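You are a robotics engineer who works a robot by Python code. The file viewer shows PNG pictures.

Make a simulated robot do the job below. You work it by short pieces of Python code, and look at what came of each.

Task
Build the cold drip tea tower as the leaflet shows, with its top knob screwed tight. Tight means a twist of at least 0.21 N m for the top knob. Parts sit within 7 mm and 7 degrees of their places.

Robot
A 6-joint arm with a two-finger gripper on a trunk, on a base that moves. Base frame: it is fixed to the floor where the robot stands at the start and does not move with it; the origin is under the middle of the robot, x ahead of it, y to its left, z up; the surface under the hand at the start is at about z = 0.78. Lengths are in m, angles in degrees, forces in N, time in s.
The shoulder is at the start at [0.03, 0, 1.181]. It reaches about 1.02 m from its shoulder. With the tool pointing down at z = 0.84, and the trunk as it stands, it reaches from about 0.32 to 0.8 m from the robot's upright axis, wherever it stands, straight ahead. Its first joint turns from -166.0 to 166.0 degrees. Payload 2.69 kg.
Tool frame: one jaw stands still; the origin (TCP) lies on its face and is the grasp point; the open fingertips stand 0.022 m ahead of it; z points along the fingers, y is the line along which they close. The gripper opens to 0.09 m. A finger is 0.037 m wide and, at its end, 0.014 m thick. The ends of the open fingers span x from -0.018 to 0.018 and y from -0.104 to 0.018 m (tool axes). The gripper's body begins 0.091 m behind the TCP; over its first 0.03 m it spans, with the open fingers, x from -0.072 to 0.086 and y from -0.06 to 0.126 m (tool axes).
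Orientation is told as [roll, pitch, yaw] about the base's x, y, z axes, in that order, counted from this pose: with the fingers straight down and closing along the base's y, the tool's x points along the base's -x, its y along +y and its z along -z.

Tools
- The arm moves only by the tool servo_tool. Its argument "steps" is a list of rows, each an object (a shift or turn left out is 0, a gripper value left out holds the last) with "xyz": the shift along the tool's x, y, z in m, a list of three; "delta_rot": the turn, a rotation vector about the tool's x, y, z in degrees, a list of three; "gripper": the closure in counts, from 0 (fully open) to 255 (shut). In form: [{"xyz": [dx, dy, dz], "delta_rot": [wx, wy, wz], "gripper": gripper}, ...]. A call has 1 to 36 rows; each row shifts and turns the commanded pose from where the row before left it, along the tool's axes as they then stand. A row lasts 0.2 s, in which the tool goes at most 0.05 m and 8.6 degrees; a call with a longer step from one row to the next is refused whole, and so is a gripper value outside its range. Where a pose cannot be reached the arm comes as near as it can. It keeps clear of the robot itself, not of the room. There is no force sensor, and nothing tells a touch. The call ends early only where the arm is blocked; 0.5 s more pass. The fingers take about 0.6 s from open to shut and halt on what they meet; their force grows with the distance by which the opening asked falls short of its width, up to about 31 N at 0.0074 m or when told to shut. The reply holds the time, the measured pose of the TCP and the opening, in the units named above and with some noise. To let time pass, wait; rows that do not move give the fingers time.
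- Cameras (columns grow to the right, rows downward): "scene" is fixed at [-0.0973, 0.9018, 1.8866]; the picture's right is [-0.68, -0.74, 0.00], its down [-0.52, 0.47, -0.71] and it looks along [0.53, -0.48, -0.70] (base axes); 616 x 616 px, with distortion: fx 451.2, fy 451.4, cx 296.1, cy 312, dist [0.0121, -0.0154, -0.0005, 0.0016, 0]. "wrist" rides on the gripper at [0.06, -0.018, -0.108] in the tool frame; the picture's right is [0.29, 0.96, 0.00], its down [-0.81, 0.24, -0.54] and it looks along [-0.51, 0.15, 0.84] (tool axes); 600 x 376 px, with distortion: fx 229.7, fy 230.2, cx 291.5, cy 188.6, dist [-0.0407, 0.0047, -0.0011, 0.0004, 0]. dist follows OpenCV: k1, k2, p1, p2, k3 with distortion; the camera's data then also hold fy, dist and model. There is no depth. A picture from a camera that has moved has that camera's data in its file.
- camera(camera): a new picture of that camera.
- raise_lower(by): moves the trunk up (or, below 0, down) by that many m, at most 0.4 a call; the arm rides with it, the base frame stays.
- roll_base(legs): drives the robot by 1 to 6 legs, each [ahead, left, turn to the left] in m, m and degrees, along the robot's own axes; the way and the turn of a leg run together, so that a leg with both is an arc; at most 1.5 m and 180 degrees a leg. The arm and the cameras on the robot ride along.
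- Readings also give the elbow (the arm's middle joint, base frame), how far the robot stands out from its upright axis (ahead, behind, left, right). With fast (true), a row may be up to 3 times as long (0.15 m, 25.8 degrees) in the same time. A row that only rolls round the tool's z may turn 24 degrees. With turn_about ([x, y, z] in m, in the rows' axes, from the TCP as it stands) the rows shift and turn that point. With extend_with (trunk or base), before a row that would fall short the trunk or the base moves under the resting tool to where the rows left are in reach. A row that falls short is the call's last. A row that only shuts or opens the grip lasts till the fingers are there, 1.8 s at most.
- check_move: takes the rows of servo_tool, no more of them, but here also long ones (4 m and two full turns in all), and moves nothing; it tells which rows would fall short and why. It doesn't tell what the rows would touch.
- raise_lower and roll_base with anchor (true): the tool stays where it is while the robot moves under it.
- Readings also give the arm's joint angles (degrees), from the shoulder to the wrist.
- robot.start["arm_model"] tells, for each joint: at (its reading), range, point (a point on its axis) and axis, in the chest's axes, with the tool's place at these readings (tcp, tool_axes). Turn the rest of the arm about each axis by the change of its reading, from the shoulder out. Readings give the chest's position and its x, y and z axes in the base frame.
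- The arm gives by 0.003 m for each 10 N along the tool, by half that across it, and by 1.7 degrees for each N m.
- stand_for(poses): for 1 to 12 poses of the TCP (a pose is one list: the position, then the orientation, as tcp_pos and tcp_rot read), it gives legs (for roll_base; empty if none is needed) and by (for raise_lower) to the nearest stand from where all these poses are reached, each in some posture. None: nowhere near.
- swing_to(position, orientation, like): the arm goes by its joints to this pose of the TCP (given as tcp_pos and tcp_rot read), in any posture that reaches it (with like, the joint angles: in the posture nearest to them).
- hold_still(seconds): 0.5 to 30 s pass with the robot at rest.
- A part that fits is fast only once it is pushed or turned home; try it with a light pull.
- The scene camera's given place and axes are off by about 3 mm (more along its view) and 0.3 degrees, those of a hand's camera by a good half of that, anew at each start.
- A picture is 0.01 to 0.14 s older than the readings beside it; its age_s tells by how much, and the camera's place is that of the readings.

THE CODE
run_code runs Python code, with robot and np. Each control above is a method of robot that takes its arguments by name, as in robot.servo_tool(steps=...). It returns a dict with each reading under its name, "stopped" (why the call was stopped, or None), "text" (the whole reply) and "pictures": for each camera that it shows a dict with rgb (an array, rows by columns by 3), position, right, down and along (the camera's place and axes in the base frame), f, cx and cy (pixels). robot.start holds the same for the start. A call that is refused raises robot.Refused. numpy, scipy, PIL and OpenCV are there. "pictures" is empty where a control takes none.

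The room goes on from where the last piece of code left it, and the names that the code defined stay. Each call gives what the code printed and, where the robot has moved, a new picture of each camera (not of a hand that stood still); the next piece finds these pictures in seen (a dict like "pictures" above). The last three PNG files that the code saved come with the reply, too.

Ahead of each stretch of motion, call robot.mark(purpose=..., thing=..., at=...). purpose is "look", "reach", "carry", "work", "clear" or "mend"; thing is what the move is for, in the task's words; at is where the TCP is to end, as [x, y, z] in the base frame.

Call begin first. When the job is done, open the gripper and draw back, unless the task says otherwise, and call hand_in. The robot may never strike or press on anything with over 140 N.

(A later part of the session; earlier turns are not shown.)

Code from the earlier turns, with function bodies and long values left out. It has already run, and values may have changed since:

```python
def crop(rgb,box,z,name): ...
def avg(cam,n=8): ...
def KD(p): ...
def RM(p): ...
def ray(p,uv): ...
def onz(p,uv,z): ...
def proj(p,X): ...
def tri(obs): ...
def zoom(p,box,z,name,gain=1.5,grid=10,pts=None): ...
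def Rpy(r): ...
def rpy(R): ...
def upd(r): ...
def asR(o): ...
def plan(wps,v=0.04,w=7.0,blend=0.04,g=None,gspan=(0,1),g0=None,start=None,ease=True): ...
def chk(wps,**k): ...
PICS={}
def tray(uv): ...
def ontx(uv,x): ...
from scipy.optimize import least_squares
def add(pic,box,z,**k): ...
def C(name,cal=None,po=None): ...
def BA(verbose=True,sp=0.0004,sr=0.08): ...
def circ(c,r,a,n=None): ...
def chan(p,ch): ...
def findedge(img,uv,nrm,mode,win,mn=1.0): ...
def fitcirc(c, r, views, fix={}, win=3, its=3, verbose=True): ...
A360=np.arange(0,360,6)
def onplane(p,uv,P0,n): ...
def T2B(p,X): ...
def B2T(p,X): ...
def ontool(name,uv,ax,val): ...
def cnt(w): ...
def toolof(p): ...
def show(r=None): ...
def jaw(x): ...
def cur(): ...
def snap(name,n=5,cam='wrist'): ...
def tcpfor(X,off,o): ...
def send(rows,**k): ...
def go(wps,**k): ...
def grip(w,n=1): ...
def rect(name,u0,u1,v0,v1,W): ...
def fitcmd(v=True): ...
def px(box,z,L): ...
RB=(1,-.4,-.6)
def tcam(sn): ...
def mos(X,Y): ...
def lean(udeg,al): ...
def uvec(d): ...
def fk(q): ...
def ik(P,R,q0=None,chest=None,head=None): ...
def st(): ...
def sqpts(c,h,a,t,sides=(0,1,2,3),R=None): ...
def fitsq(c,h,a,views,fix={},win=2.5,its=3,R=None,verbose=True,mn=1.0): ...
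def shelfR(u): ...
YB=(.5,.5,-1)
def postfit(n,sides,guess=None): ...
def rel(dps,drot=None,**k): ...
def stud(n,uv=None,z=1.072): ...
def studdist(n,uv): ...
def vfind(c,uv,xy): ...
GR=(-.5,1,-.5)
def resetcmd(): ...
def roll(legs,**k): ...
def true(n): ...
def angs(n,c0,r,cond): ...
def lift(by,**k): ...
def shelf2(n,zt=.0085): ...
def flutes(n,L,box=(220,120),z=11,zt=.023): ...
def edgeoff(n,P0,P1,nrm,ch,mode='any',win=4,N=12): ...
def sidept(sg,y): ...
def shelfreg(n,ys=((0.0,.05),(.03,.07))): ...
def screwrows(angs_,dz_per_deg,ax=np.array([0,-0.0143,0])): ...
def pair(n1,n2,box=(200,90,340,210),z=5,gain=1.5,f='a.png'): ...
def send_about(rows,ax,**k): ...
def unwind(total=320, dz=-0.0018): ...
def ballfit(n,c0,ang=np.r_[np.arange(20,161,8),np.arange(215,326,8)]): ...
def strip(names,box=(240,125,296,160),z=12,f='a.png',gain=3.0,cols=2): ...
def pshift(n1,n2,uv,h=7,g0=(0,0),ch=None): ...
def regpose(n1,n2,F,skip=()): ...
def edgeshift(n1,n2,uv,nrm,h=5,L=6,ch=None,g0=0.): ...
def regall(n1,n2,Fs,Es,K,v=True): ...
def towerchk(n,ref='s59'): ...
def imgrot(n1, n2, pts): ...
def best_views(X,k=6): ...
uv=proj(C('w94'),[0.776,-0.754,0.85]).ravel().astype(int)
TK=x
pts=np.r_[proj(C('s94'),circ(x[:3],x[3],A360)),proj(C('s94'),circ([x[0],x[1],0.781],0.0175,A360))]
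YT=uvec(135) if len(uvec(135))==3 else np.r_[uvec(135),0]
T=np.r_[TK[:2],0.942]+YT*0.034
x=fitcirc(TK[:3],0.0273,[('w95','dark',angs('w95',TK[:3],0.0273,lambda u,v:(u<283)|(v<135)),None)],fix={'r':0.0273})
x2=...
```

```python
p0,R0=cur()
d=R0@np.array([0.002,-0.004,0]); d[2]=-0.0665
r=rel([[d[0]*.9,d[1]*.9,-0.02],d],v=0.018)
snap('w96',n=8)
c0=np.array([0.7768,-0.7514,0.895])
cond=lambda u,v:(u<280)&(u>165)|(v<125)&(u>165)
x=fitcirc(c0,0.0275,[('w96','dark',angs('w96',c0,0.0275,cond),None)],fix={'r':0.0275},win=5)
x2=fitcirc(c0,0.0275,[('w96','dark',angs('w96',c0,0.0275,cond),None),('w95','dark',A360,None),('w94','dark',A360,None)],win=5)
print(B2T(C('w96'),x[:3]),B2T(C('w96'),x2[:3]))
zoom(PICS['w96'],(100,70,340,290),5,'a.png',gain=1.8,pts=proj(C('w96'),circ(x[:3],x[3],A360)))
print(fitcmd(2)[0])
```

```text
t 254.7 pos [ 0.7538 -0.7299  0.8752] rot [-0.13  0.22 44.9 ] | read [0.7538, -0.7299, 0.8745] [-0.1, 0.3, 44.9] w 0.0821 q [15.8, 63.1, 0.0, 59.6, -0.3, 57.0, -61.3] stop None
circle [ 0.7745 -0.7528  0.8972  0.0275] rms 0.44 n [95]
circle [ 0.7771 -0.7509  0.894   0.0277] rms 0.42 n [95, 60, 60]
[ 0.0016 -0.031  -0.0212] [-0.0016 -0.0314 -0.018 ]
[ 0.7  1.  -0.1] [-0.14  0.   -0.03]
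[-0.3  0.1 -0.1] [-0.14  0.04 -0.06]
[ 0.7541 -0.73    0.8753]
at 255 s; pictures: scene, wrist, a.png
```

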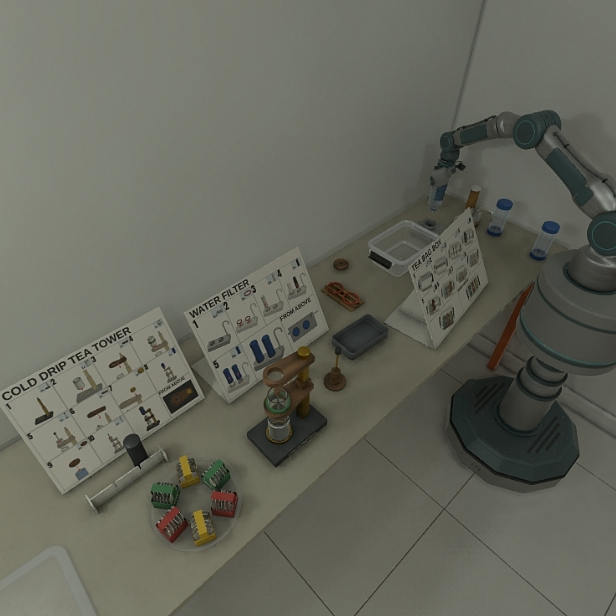

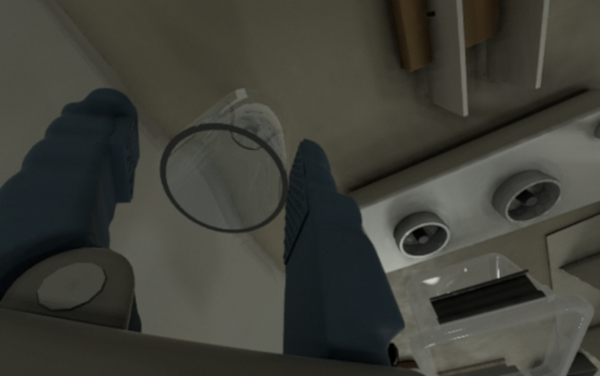

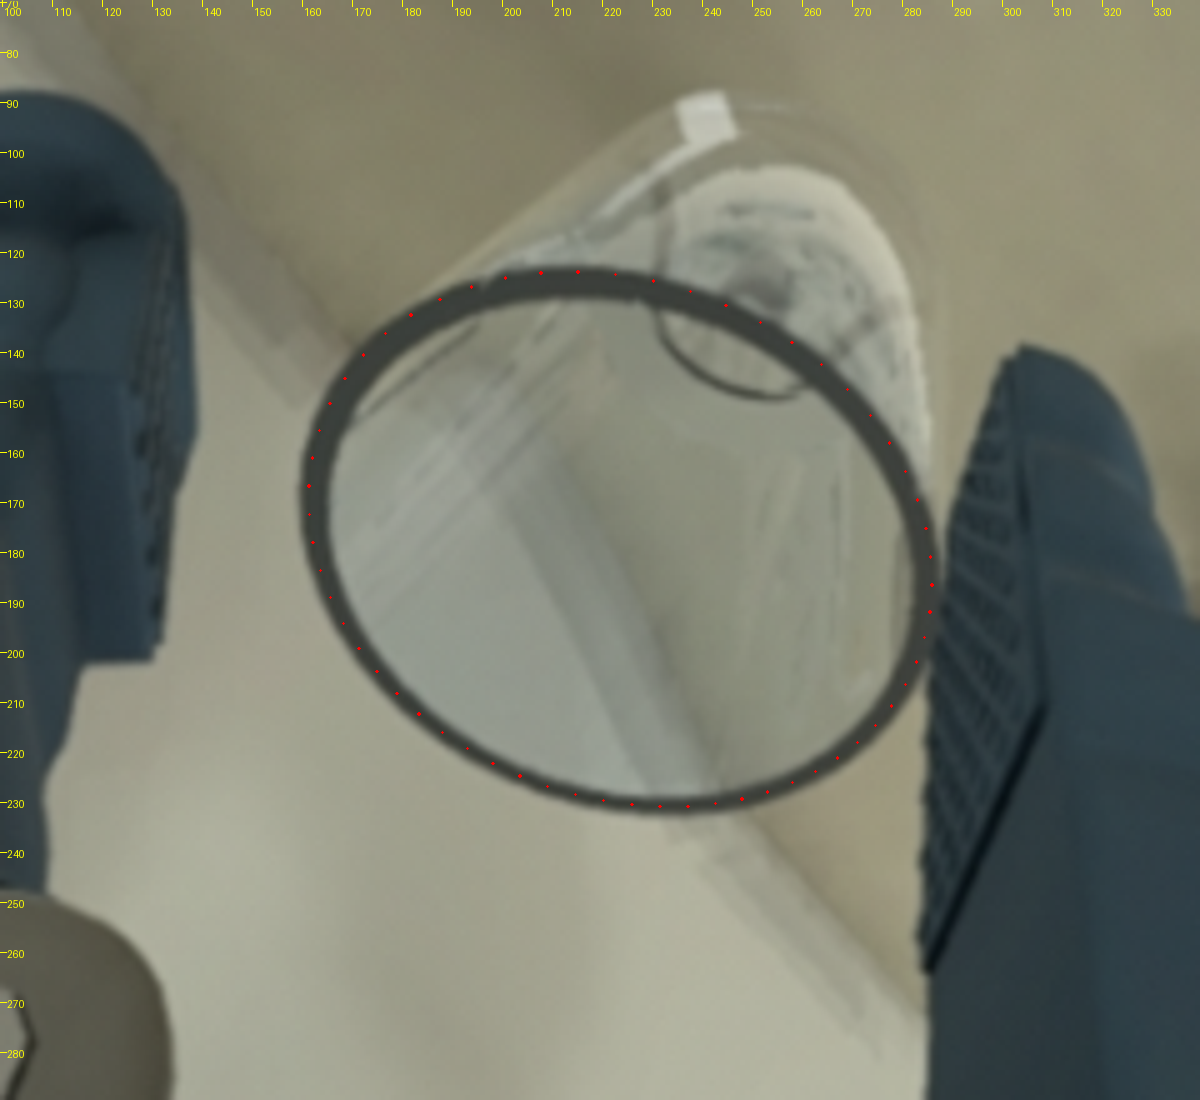

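```python
r=send([{'xyz':[0,-0.003,0]},{'xyz':[0,0,0]},{'gripper':255}]); show()
snap('w97',n=6)
def rimtool(n,ct,r=0.0275,win=5,cond=lambda u,v:(u<280)&(u>185)|(v<135)&(u>185)):
    c0=T2B(C(n),ct); x=fitcirc(c0,r,[(n,'dark',angs(n,c0,r,cond),None)],fix={'r':r},win=win); return B2T(C(n),x[:3])
print(rimtool('w97',[0,-0.028,-0.02]))
robot.mark(purpose='carry',thing='tank',at=[0.377,0.524,1.20])
if 0.05<r['grip_width']<0.066:
    r=rel([[0,0,0.03]],v=0.012)
    snap('w98',n=6); print(rimtool('w98',[0,-0.028,-0.02]))
    pair('w97','w98',(130,70,340,270),3.4,gain=1.8)
```

```text
t 256.3 pos [ 0.757  -0.7302  0.8754] rot [-0.11  0.21 44.92] | read [0.7567, -0.7295, 0.8751] [-0.1, 0.3, 44.9] w 0.0617 q [15.9, 63.6, 0.0, 58.7, -0.3, 57.5, -61.3] stop None
circle [ 0.7758 -0.7515  0.8965  0.0275] rms 0.22 n [70]
[ 0.0015 -0.0277 -0.0208]
t 257.7 pos [ 0.7558 -0.7316  0.9046] rot [ 0.08  0.19 44.87] | read [0.7555, -0.7308, 0.9037] [0.1, 0.3, 44.9] w 0.0617 q [16.0, 61.1, 0.0, 59.0, -0.1, 59.8, -61.5] stop None
circle [ 0.7745 -0.753   0.9263  0.0275] rms 0.21 n [70]
[ 0.0015 -0.0277 -0.0208]
at 258 s; pictures: scene, wrist, a.png
```

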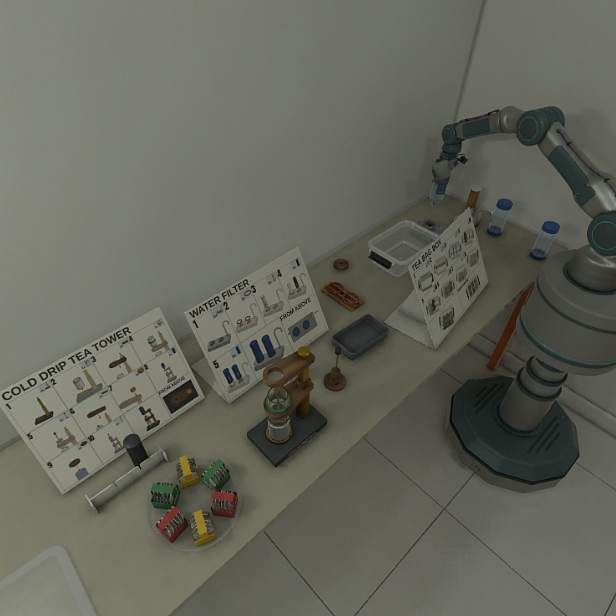

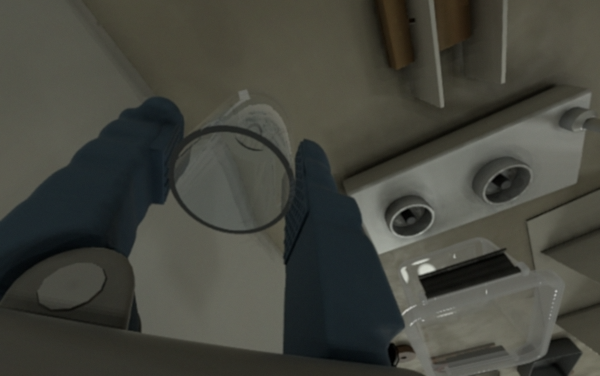

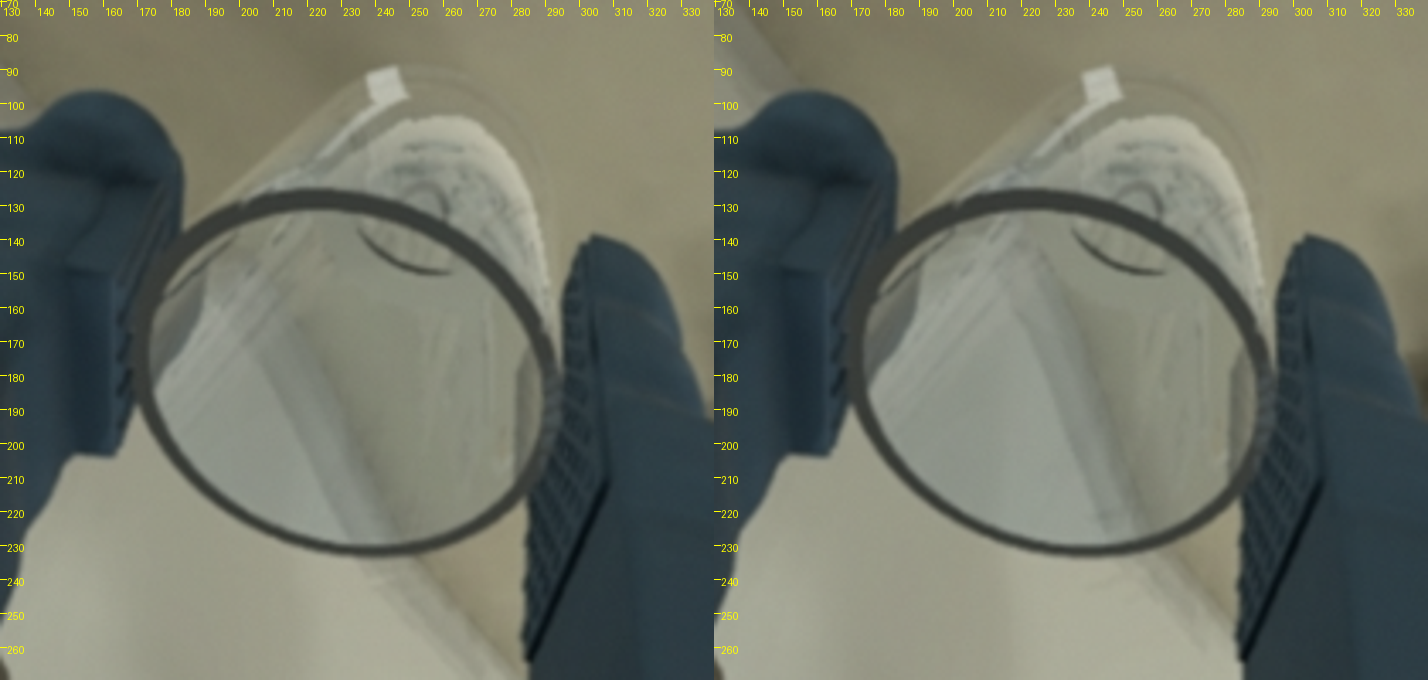

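```python
TO=np.array([0.0015,-0.0277,0.094])
wps=[([0.745,-0.722,1.00],[0,0,45]),([0.68,-0.63,1.16],[0,0,45]),([0.58,-0.40,1.21],[0,0,45]),([0.42,0.0,1.21],[0,0,45])]
rows,poses=plan(wps,v=0.035,blend=0.06,start=st()); print(len(rows),robot.check_move(steps=rows[:36])['text'])
r=go(wps,v=0.035,blend=0.06,start=st())
snap('w99',n=3); print(rimtool('w99',[0,-0.028,-0.02]))
if not r['stopped'] and r['grip_width']>0.058:
    r=roll([[0.0,0.524,0.0]])
    snap('w100',n=8); snap('s100',cam='scene'); print(rimtool('w100',[0,-0.028,-0.02]))
    zoom(PICS['w100'],(170,0,400,200),5,'a.png',gain=1.6)
```

```text
30 every row is in reach
t 264.8 pos [ 0.4187 -0.0008  1.2108] rot [ 0.04  0.2  44.91] | read [0.4189, -0.0006, 1.21] [0.0, 0.3, 44.9] w 0.0617 q [-56.5, 32.6, 0.0, 64.6, 0.0, 82.9, 10.9] stop None
circle [ 0.4389 -0.0198  1.2299  0.0275] rms 0.25 n [69]
[-0.001  -0.0278 -0.0184]
t 268.1 pos [0.4264 0.5136 1.2108] rot [ 0.03 -0.12 44.72] | read [0.427, 0.5132, 1.2109] [0.0, -0.1, 44.7] w 0.0617 q [-56.5, 32.3, 0.0, 65.1, -0.1, 82.4, 11.0] stop None
base [0.0409, -0.0082, -1.2] [0.0427, -0.0048, 1.137] [0.9999, -0.0148, -0.0022]
circle [0.4459 0.4949 1.2293 0.0275] rms 0.26 n [69]
[-0.0009 -0.0277 -0.0186]
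at 268 s; pictures: scene, wrist, a.png
```

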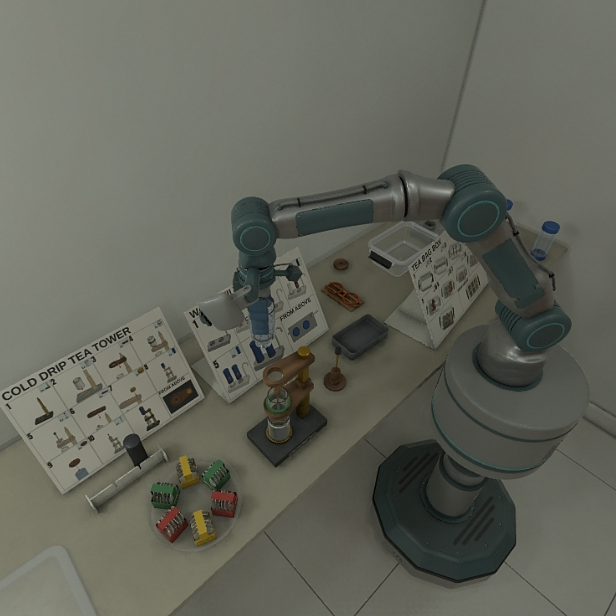

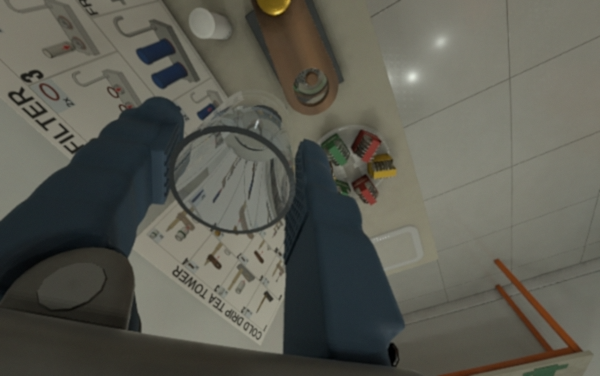

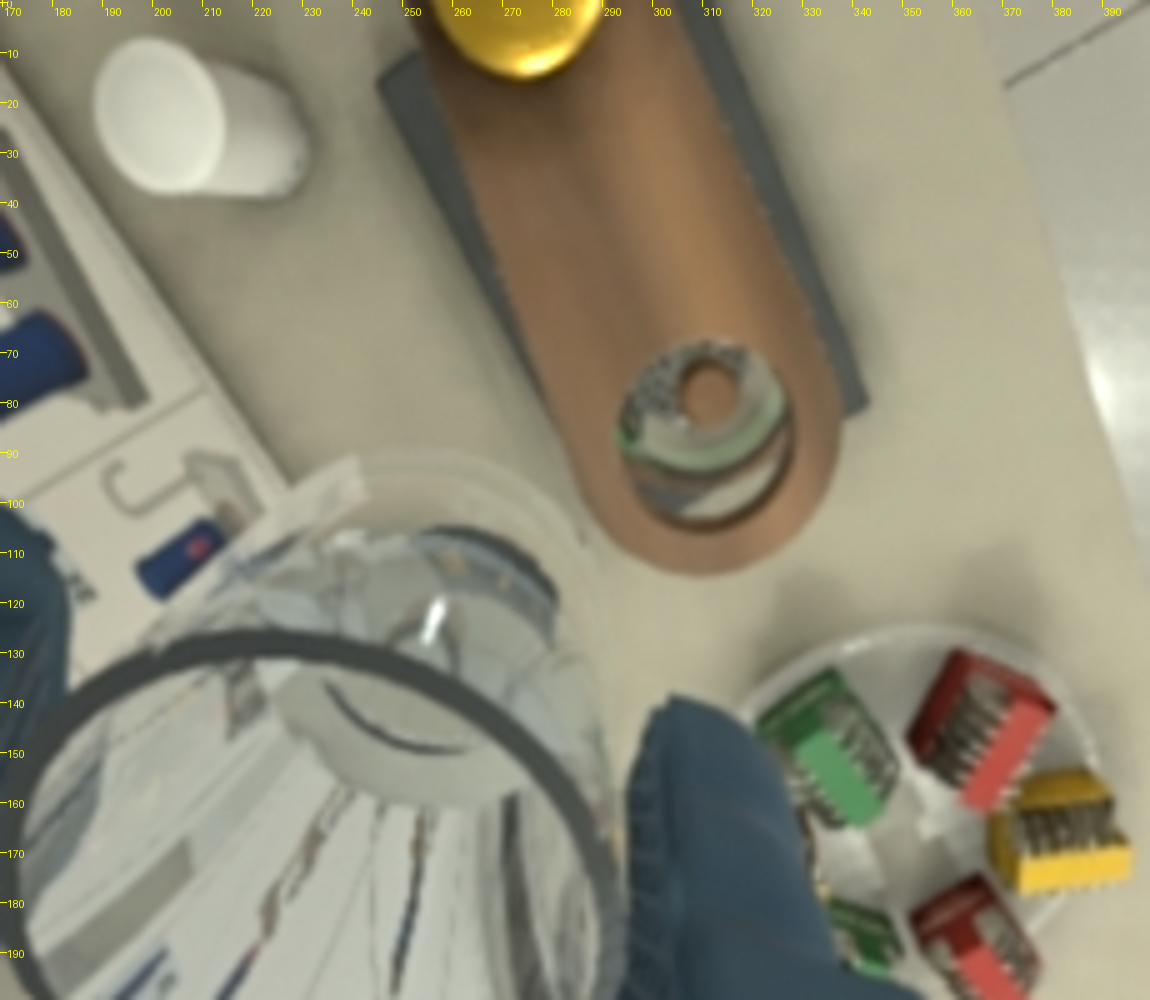

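```python
def getedges(n,c,r,mode,ang,ch=None,win=2.5,mn=1.0):
    p=C(n); ang=np.array(ang,float); uv=proj(p,circ(c,r,ang)); tg=proj(p,circ(c,r,ang+1))-uv
    nn=np.c_[tg[:,1],-tg[:,0]]; nn/=np.linalg.norm(nn,axis=1)[:,None]; nn*=np.sign(np.sum(nn*(uv-proj(p,c)),1))[:,None]
    e,ok=findedge(chan(p,ch),uv,nn,mode,win,mn); return ang[ok],e[ok],nn[ok]
def side(n,c,far=True,lim=80):
    d=np.array(c[:2])-C(n)['position'][:2]; a0=np.degrees(np.arctan2(d[1],d[0]))+(0 if far else 180); return a0+np.arange(-lim,lim+1,5.)
# unknown: xy per picture, z top, r_out, r_in, h, neck z, neck r
N=['w94','w95','w96','w97']
par=dict(zt=0.896,ro=0.0288,ri=0.0265,h=0.002,zn=0.812,rn=0.0175)
xy={n:np.array([0.7765,-0.7513]) for n in N}; xy['w96']=np.array([0.7755,-0.752]); xy['w97']=np.array([0.776,-0.7512])
keys=list(par)
def items(n,P,xy_):
    c=lambda z:np.r_[xy_,z]
    return [('to',c(P['zt']),P['ro'],'up',True),('ti',c(P['zt']),P['ri'],'down',False),('bi',c(P['zt']-P['h']),P['ri'],'down',True),('bo',c(P['zt']-P['h']),P['ro'],'up',False),('nk',c(P['zn']),P['rn'],'dark',True)]
for it in range(4):
    OB=[]
    for n in N:
        for i,(k,c,r_,mode,far) in enumerate(items(n,par,xy[n])):
            a=side(n,c,far,lim=75 if k!='nk' else (35 if n in('w96','w97') else 60))
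            if n=='w97' and k!='nk':
                uv=proj(C(n),circ(c,r_,a)); a=a[(uv[:,0]>183)&(uv[:,0]<283)]
            OB.append((n,i)+getedges(n,c,r_,mode,a,win=3 if it<2 else 1.5))
    def f(x):
        P=dict(zip(keys,x[:6])); r=[]
        for n,i,a,e,nn in OB:
            j=N.index(n); k,c,r_,_,_=items(n,P,x[6+2*j:8+2*j])[i]; c=c+[0,0,x[14+j]]
            if len(a): r.append(np.sum((proj(C(n),circ(c,r_,a))-e)*nn,1)/.3)
        X=x[6:14].reshape(4,2)
        return np.concatenate(r+[((X-X.mean(0))/.0008).ravel(),x[14:]/.0006])
    S=least_squares(f,np.r_[list(par.values()),np.concatenate([xy[n] for n in N]),np.zeros(4)],x_scale=1e-3,loss='soft_l1')
    par=dict(zip(keys,S.x[:6])); xy={n:S.x[6+2*j:8+2*j] for j,n in enumerate(N)}
print({k:round(v,4) for k,v in par.items()},xy,S.x[14:],np.sqrt(np.mean(S.fun**2))*.3)
for j,n in enumerate(N[2:],2): print(n,'rim',B2T(C(n),np.r_[xy[n],par['zt']+S.x[14+j]]),'foot',B2T(C(n),np.r_[xy[n],0.781]))
pts=np.concatenate([proj(C('w97'),circ(c+[0,0,S.x[17]],r_,side('w97',c,far))) for k,c,r_,m,far in items('w97',par,xy['w97'])])
zoom(PICS['w97'],(150,70,320,250),6,'a.png',gain=1.8,pts=pts)
pts=np.concatenate([proj(C('w95'),circ(c+[0,0,S.x[15]],r_,side('w95',c,far))) for k,c,r_,m,far in items('w95',par,xy['w95'])]+[proj(C('w95'),circ(np.r_[xy['w95'],0.783],0.003,A360))])
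zoom(PICS['w95'],(190,65,300,175),9,'b.png',gain=1.8,pts=pts)
print(pshift('w98','w100',(250,148),h=4),pshift('w98','w100',(235,231),h=5))
```

```text
{'zt': np.float64(0.8961), 'ro': np.float64(0.0287), 'ri': np.float64(0.0261), 'h': np.float64(-0.0001), 'zn': np.float64(0.815), 'rn': np.float64(0.0163)} {'w94': array([ 0.7767, -0.751 ]), 'w95': array([ 0.7763, -0.7517]), 'w96': array([ 0.7753, -0.7521]), 'w97': array([ 0.7765, -0.7508])} [-0.0001  0.0004  0.0001 -0.0005] 0.19225625263852797
w96 rim [ 0.0005 -0.031  -0.0202] foot [ 0.0002 -0.0307  0.095 ]
w97 rim [ 0.0005 -0.0277 -0.0199] foot [ 0.0003 -0.0275  0.0947]
(array([0.7781, 0.3085]), np.float64(0.19085032579510405), array([0.4072, 0.1383])) (array([-7.0005, -0.7298]), np.float64(0.2351205615234123), array([0.3442, 0.1022]))
at 268 s; pictures: a.png, b.png
```

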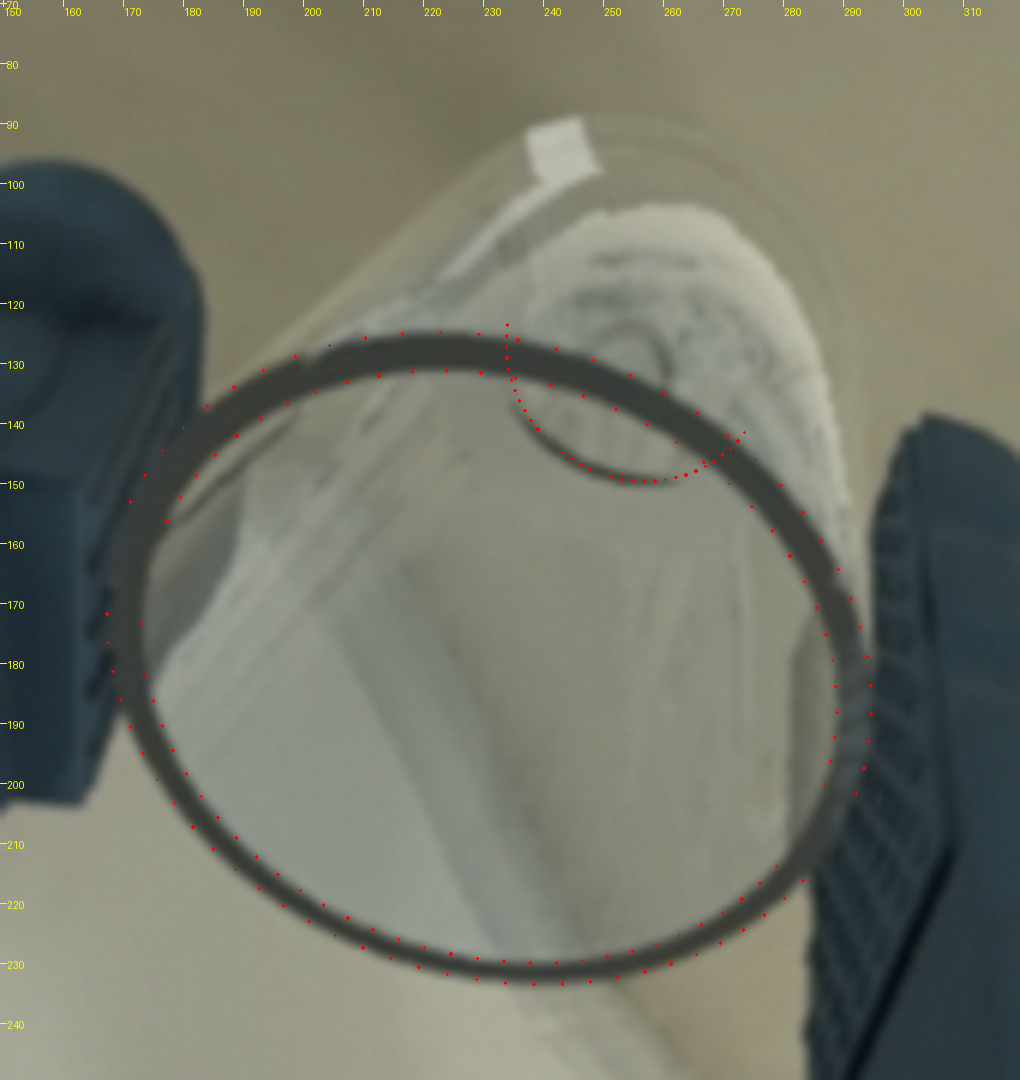

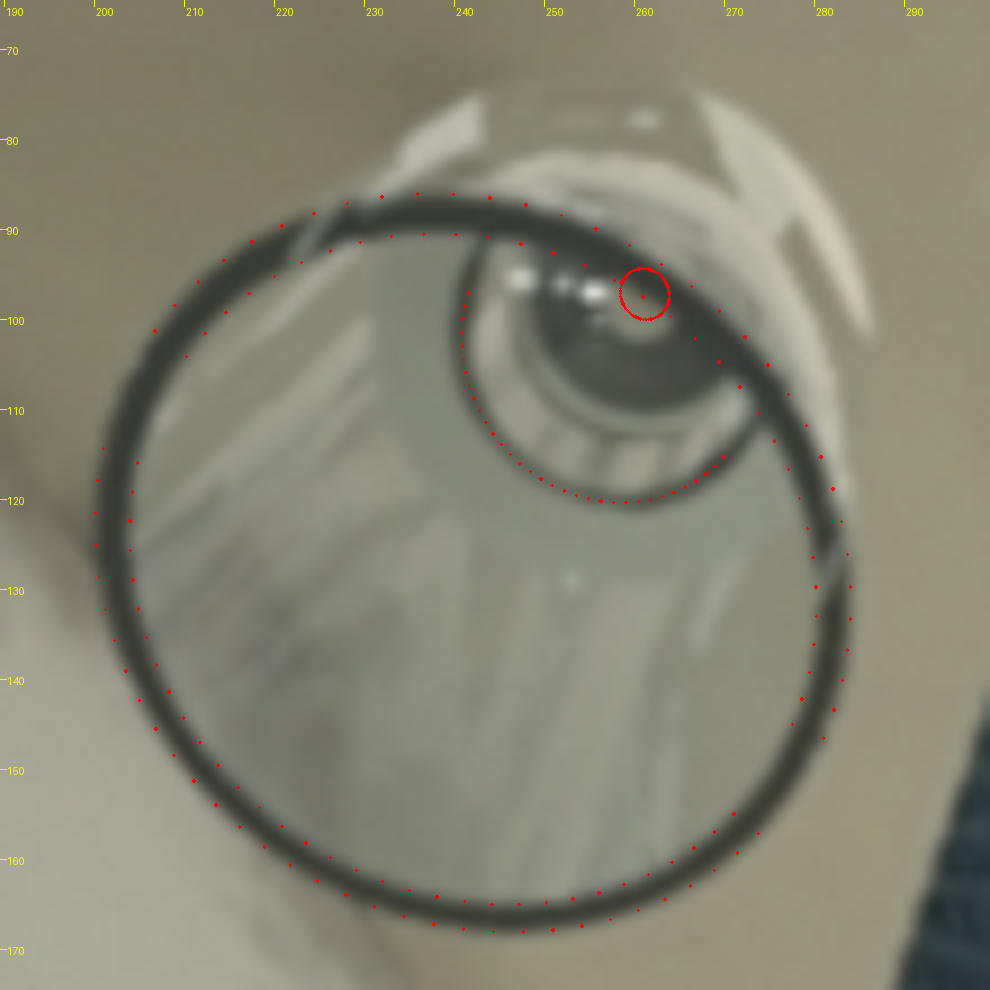

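```python
TO=np.array([0.0003,-0.0275,0.0947]); TR=np.array([0.0005,-0.0277,-0.0199])
def tankchk(n):
    c=T2B(C(n),TR); a=side(n,c,True,50); out=[]
    for r_,mode,aa in ((0.0287,'up',a),(0.0261,'down',a),(0.0287,'up',side(n,c,False,40)),(0.0261,'down',side(n,c,False,40))):
        an,e,nn=getedges(n,c,r_,mode,aa,win=2); out.append(np.median(np.sum((e-proj(C(n),circ(c,r_,an)))*nn,1)))
    c=T2B(C(n),TR+(TO-TR)*0.081/0.115); an,e,nn=getedges(n,c,0.0163,'dark',side(n,c,True,25),win=2); out.append(np.median(np.sum((e-proj(C(n),circ(c,0.0163,an)))*nn,1)))
    print(n,'tank edges px',np.round(out,2))
for n in ('w97','w98','w99','w100'): tankchk(n)
H0=np.array([0.397,0.504,1.057])
h=fitcirc(H0,0.0188,[('w100','any',A360,RB)],fix={'z':1.057},win=3)
print(RB,YB,GR)
ho=fitcirc(H0,0.0285,[('w100','down',np.arange(0,181,6),RB)],fix={'z':1.057},win=3)
pts=np.r_[proj(C('w100'),circ(h[:3],h[3],A360)),proj(C('w100'),circ(ho[:3],ho[3],np.arange(0,181,6))),proj(C('w100'),circ(h[:3]-[0,0,.0155],h[3],A360))]
zoom(PICS['w100'],(275,55,350,125),14,'a.png',gain=1.6,pts=pts)
zoom(PICS['s100'],(235,290,330,420),8,'b.png',gain=1.6,pts=np.r_[proj(C('s100'),circ(h[:3],h[3],A360)),proj(C('s100'),circ(T2B(C('w100'),TO),0.0175,A360))])
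```

```text
w97 tank edges px [ 0.1  0.3 -0.1  0.  -0.2]
w98 tank edges px [ 0.   0.3 -0.1 -0.1 -0.2]
w99 tank edges px [ 0.   0.2 -0.2 -0.1  0. ]
w100 tank edges px [ 0.2  0.4 -0.1  0.  -0.1]
circle [0.3961 0.504  1.057  0.0187] rms 0.38 n [52]
(1, -0.4, -0.6) (0.5, 0.5, -1) (-0.5, 1, -0.5)
circle [0.3962 0.5042 1.057  0.0287] rms 0.21 n [31]
at 268 s; pictures: a.png, b.png
```

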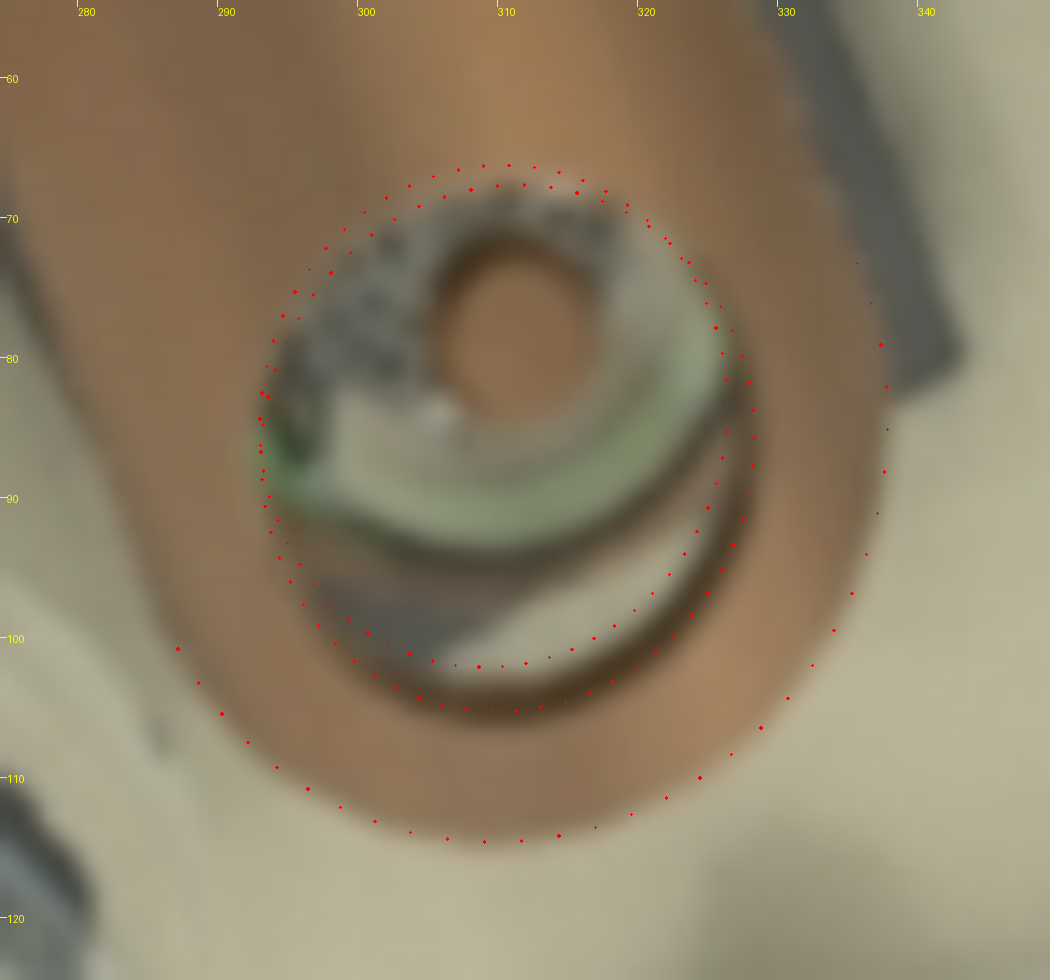

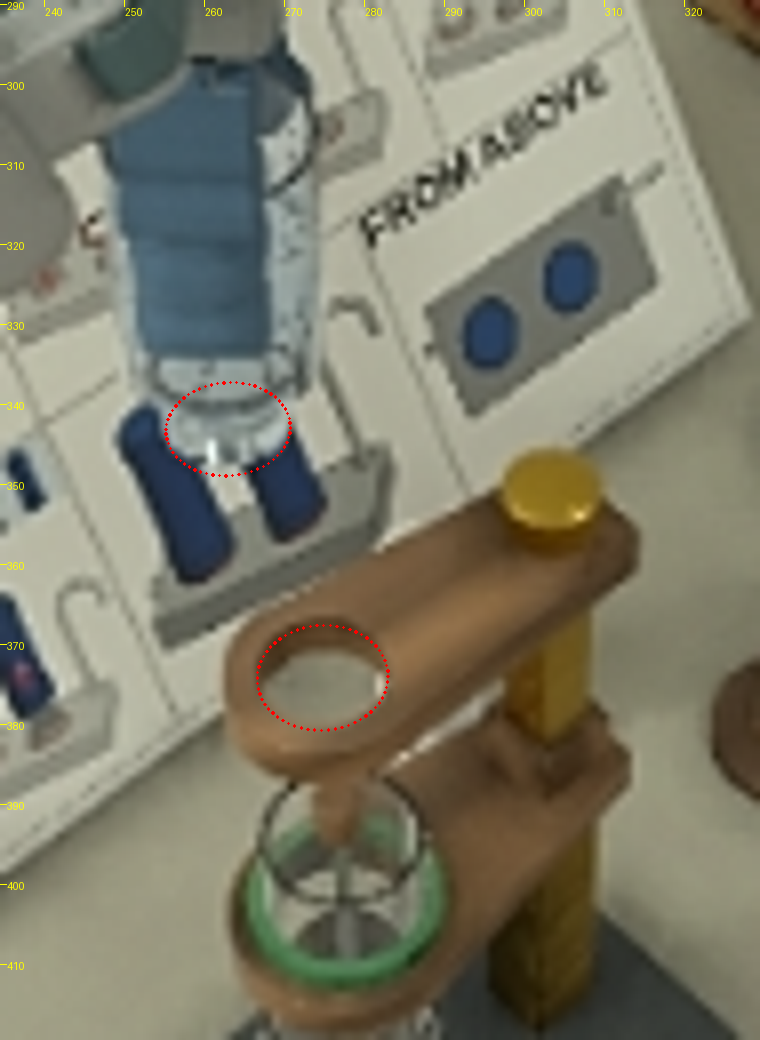

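```python
H100=np.array([0.3960,0.5045,1.058])
d=H100+[0,0,0.007]-T2B(C('w100'),TO); print(d)
p0,R0=cur()
robot.mark(purpose='carry',thing='tank',at=[float(x) for x in p0+d-[0,0,0.038]])
r=rel([[d[0]*.9,d[1]*.9,d[2]*.5],d],v=0.016,blend=0.015)
snap('w101',n=8); snap('s101',n=10,cam='scene'); tankchk('w101')
print('tip',T2B(C('w101'),TO)); print(fitcmd(2)[0])
zoom(PICS['w101'],(150,0,380,200),5,'a.png',gain=1.6,pts=np.r_[proj(C('w101'),circ(H100,0.0188,A360)),proj(C('w101'),circ(H100,0.0287,A360)),proj(C('w101'),circ([.3921,.4186,1.075],0.015,A360))])
zoom(PICS['s101'],(245,320,320,410),11,'b.png',gain=1.6,pts=np.r_[proj(C('s101'),circ(H100,0.0188,A360)),proj(C('s101'),circ(T2B(C('w101'),TO),0.0175,A360))])
```

```text
[-0.049   0.01   -0.0509]
t 270.0 pos [0.3774 0.5231 1.1594] rot [-0.01 -0.17 44.77] | read [0.3786, 0.5228, 1.1589] [0.0, -0.2, 44.7] w 0.0617 q [-60.9, 30.3, 0.0, 76.2, -0.1, 73.2, 15.3] stop None
w101 tank edges px [ 0.1  0.5 -0.1  0.  -0.3]
tip [0.3955 0.5038 1.0652]
[0.  0.2 0.2] [ 0.    0.04 -0.03]
[-0.  -0.2 -0.2] [ 0.01 -0.03  0.02]
[0.3774 0.5234 1.1596]
at 270 s; pictures: scene, wrist, a.png, b.png
```

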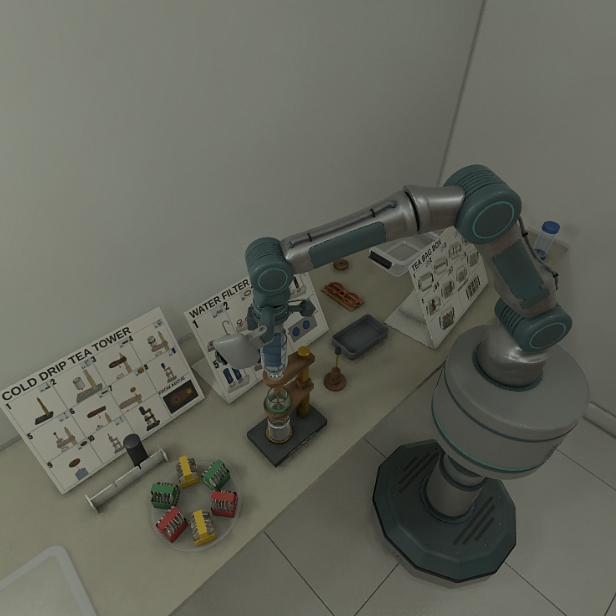

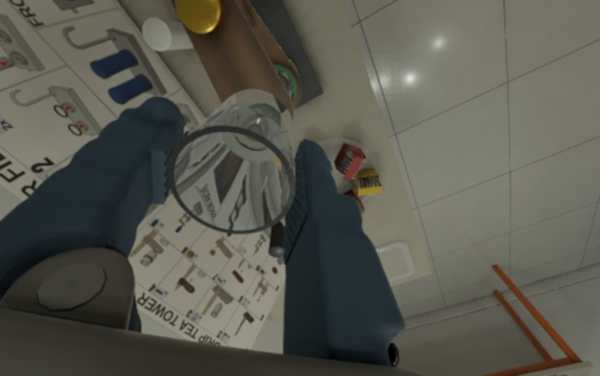

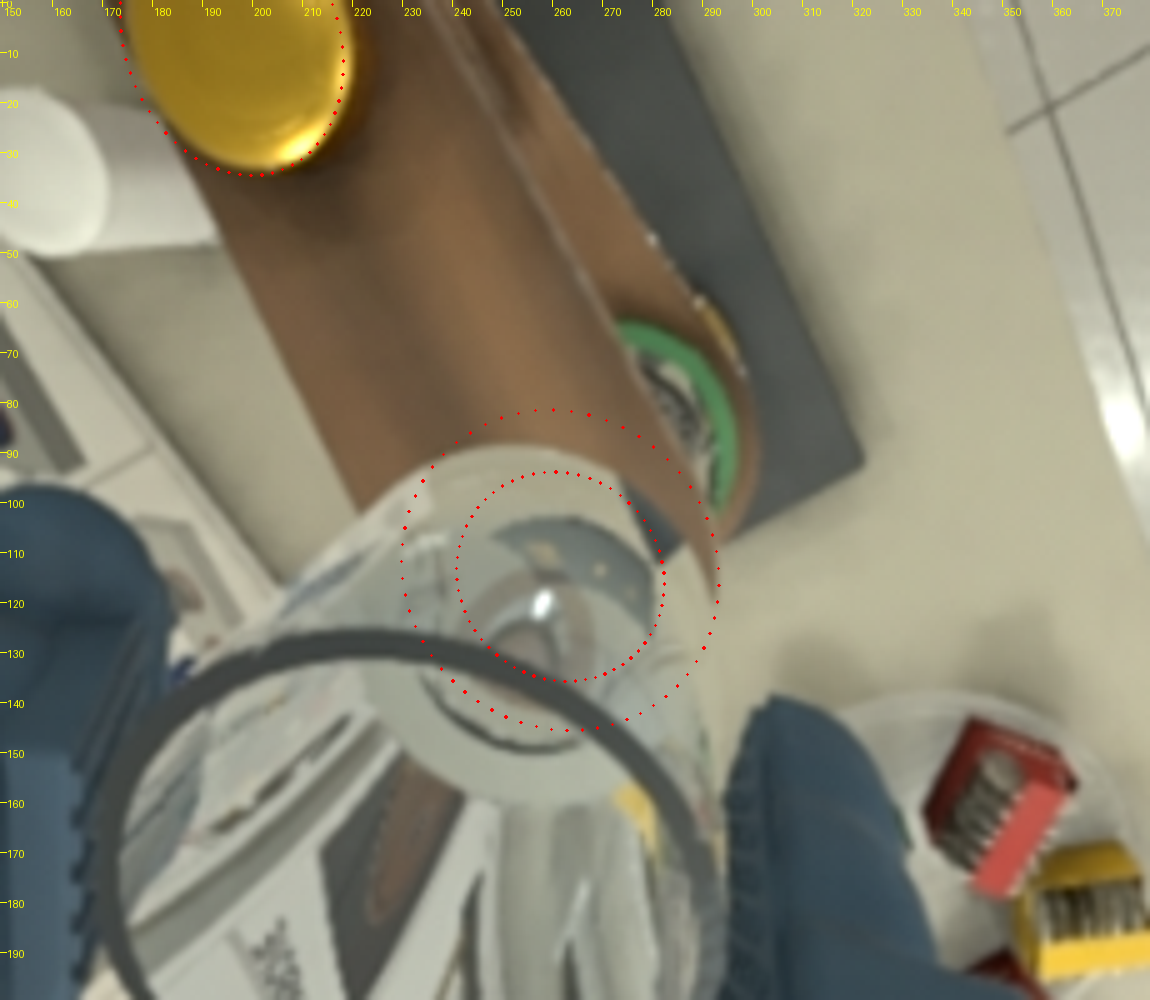

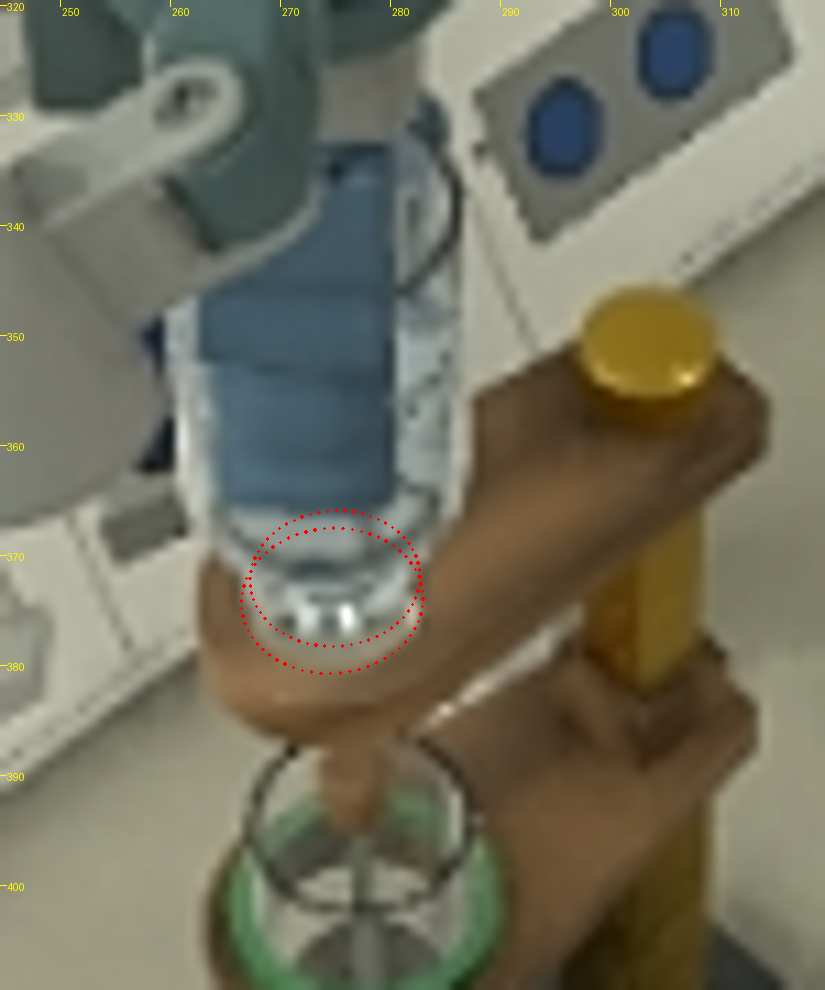

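```python
for n in ('w100','w101'):
    for z in (1.073,1.076):
        c0=np.array([.3915,.4186,z]); fitcirc(c0,0.0145,[(n,'down',angs(n,c0,0.0145,lambda u,v:v>3),YB)],fix={'z':z},win=4)
def lineedge(n,A_,B_,out,ch,mode,win=4,k=15):
    p=C(n); X=np.linspace(A_,B_,k); uv=proj(p,X); u2=proj(p,X+np.array(out)*.001); t=uv[-1]-uv[0]; t/=np.linalg.norm(t); nn=np.array([t[1],-t[0]]); nn*=np.sign(np.mean((u2-uv)@nn)); nn=np.tile(nn,(k,1))
    e,ok=findedge(chan(p,ch),uv,nn,mode,win); s=np.sum((u2-uv)*nn,1)
    return np.round((np.sum((e-uv)*nn,1)/s)[ok],1)
for n in ('w100','w101'):
    print(n,'+x',lineedge(n,[0.4170,0.455,1.058],[0.4228,0.485,1.058],[1,0,0],RB,'down'))
    print(n,'-x',lineedge(n,[0.3685,0.455,1.058],[0.3677,0.485,1.058],[-1,0,0],RB,'down'))
a,e,nn=getedges('w101',H100,0.0188,'up',angs('w101',H100,0.0188,lambda u,v:(u>274)&(v<109)),RB,win=4); print(np.sum((e-proj(C('w101'),circ(H100,0.0188,a)))*nn,1),a)
zoom(PICS['w101'],(255,75,310,130),16,'a.png',gain=1.6,pts=np.r_[proj(C('w101'),circ(H100,0.0188,A360)),proj(C('w101'),circ(H100,0.0287,A360))])
```

```text
circle [0.3909 0.4193 1.073  0.015 ] rms 0.07 n [40]
circle [0.3909 0.4198 1.076  0.0149] rms 0.07 n [39]
circle [0.391  0.418  1.073  0.0152] rms 0.08 n [68]
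circle [0.3903 0.4187 1.076  0.015 ] rms 0.08 n [67]
w100 +x [ 1.1  1.   0.9  0.7  0.6  0.5  0.3  0.2  0.1  0.  -0.1 -0.2 -0.3 -0.4 -0.6]
w100 -x [-0.1 -0.1  0.  -0.1  0.   0.   0.  -0.1  0.  -0.1 -0.1 -0.1 -0.2  0.1  0.2]
w101 +x [ 0.2  0.4  0.4  0.2  0.1 -0.1 -0.3 -0.2 -0.5 -0.6 -0.5]
w101 -x [-1.4 -1.1 -1.7 -1.1 -1.4 -1.5  1.8  1.9  2.2  2.8  2.4  2.1  2.1]
[3.9 3.5 3.3 3.1 3.  3.  3. ] [183. 186. 189. 192. 195. 198. 201.]
at 270 s; pictures: a.png
```

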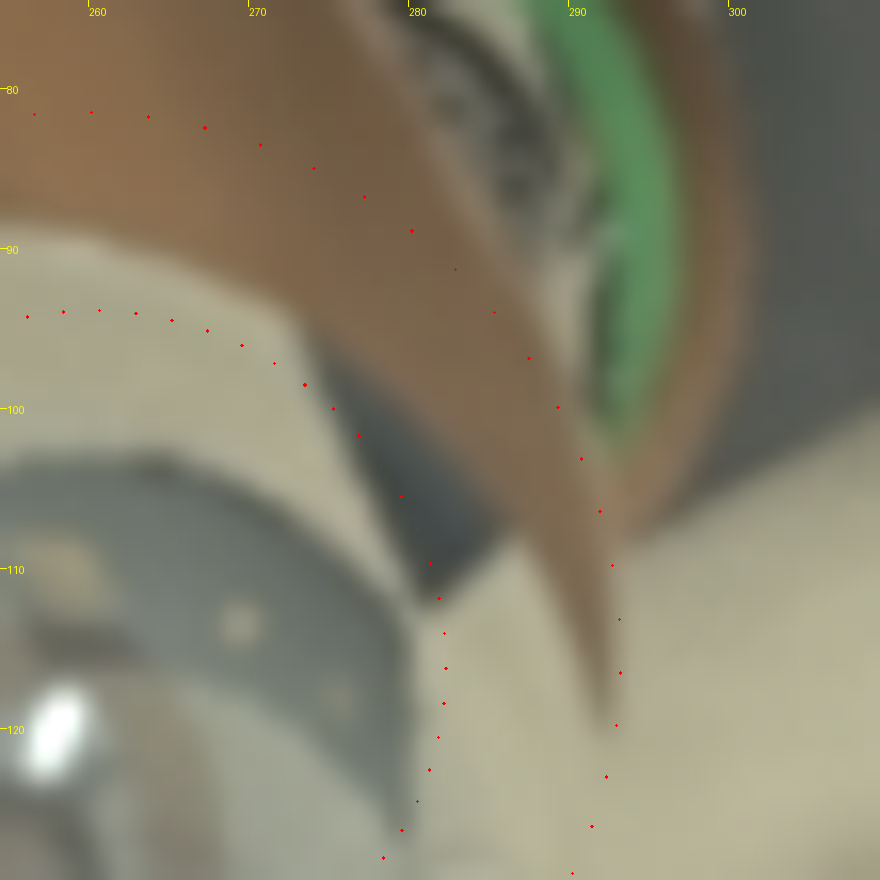

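```python
r=rel([[0,-0.0004,-0.020]],v=0.006)
snap('w102',n=6); tankchk('w102'); print('tip',T2B(C('w102'),TO)); print(fitcmd(3)[0]); towerchk('s102')
zoom(PICS['s102'],(245,320,320,410),11,'b.png',gain=1.6)
```

```text
t 271.3 pos [0.377  0.5232 1.1392] rot [ 0.01 -0.12 44.74] | read [0.3768, 0.523, 1.1389] [0.0, -0.1, 44.7] w 0.0617 q [-60.9, 30.9, 0.0, 78.4, -0.1, 70.5, 15.3] stop None
w102 tank edges px [ 0.2   0.5  -0.1  -0.15 -0.1 ]
tip [0.3966 0.5039 1.0447]
[0.1 0.2 0.4] [ 0.01  0.03 -0.03]
[ 0.1 -0.3 -0.1] [ 0.01 -0.04  0.02]
[-0.2  0.2 -0.3] [-0.01  0.01 -0.  ]
[0.3773 0.523  1.1395]
s102 [('holelow', array([-3.08, -1.42])), ('holeL', array([-1.26, -2.66])), ('base', array([-0.  , -0.09])), ('baseR', array([-0.02, -0.02])), ('baseL', array([ 0.05, -0.08])), ('green', array([0.15, 0.  ]))]
at 271 s; pictures: scene, wrist, b.png
```

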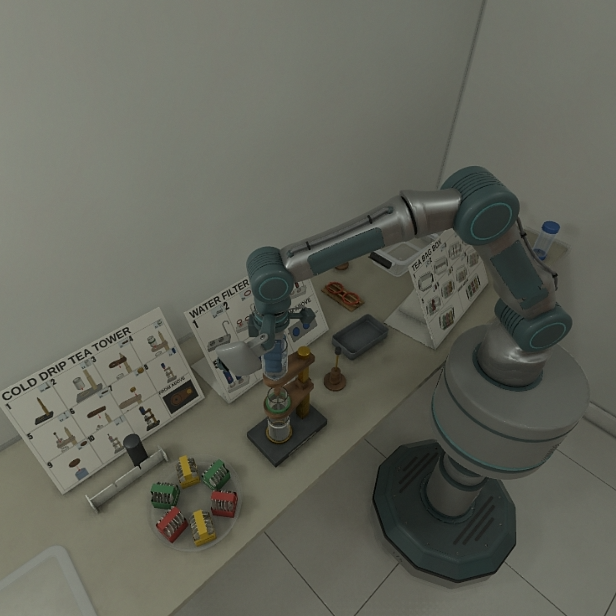

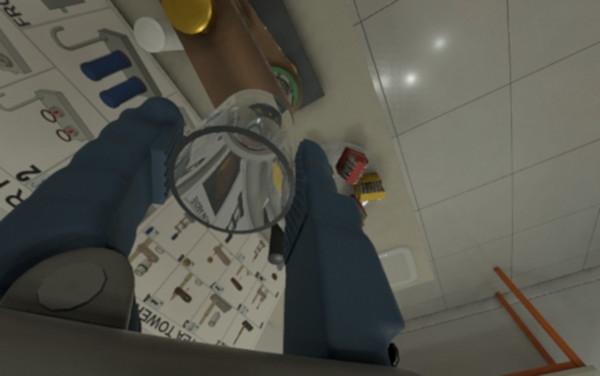

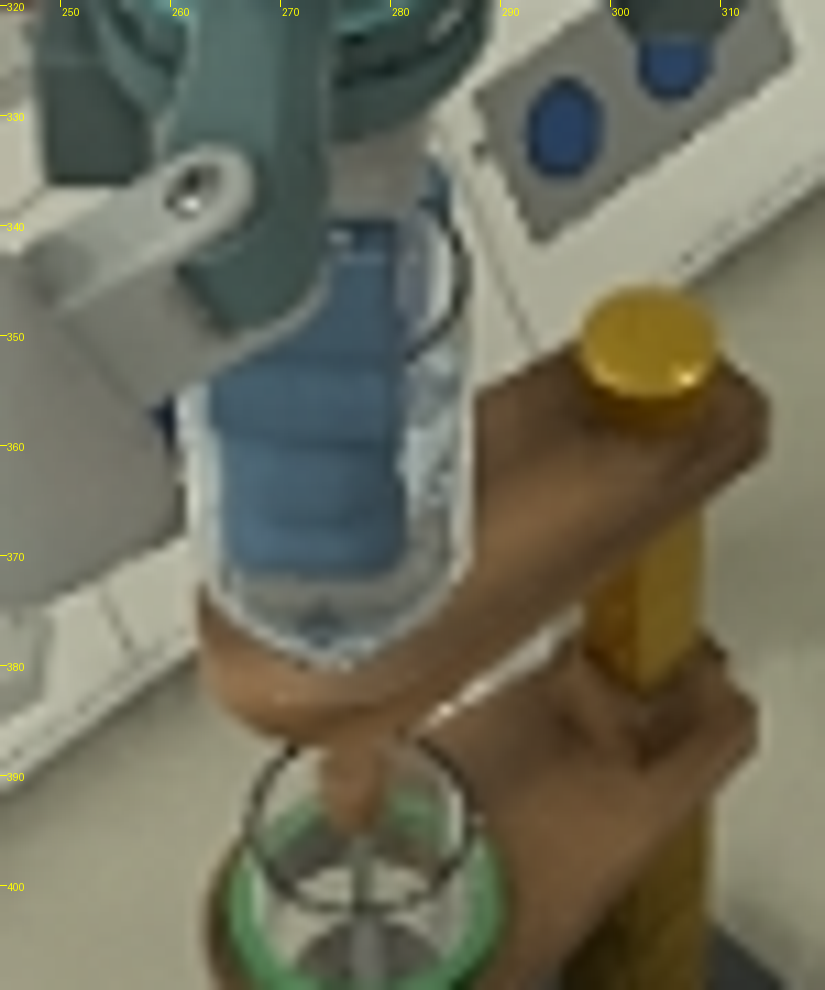

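```python
r=rel([[-0.0005,0,-0.019]],v=0.005)
snap('w103',n=6); tankchk('w103'); print('tip',T2B(C('w103'),TO)); print(fitcmd(3)[0]); towerchk('s103')
pair('s102','s103',(245,320,320,410),8,gain=1.6,f='b.png')
```

```text
t 272.8 pos [0.3773 0.5228 1.1238] rot [-0.06 -0.19 44.78] | read [0.3774, 0.523, 1.1231] [-0.1, -0.2, 44.8] w 0.0617 q [-60.9, 31.6, 0.0, 79.8, -0.2, 68.4, 15.3] stop None
w103 tank edges px [ 0.2   0.5   0.   -0.05  0.3 ]
tip [0.3966 0.503  1.0299]
[-0.  -0.3 -0.5] [ 0.01 -0.02  0.01]
[-0.4  0.3 -0.7] [-0.01  0.03 -0.01]
[ 0.4 -0.2  3. ] [-0.   -0.07  0.03]
[0.3769 0.523  1.1209]
s103 [('holelow', array([-3.52, -1.06])), ('holeL', array([8.41, 0.27])), ('base', array([ 0.01, -0.09])), ('baseR', array([-0.01, -0.03])), ('baseL', array([ 0.05, -0.07])), ('green', array([0.12, 0.02]))]
at 273 s; pictures: scene, wrist, b.png
```

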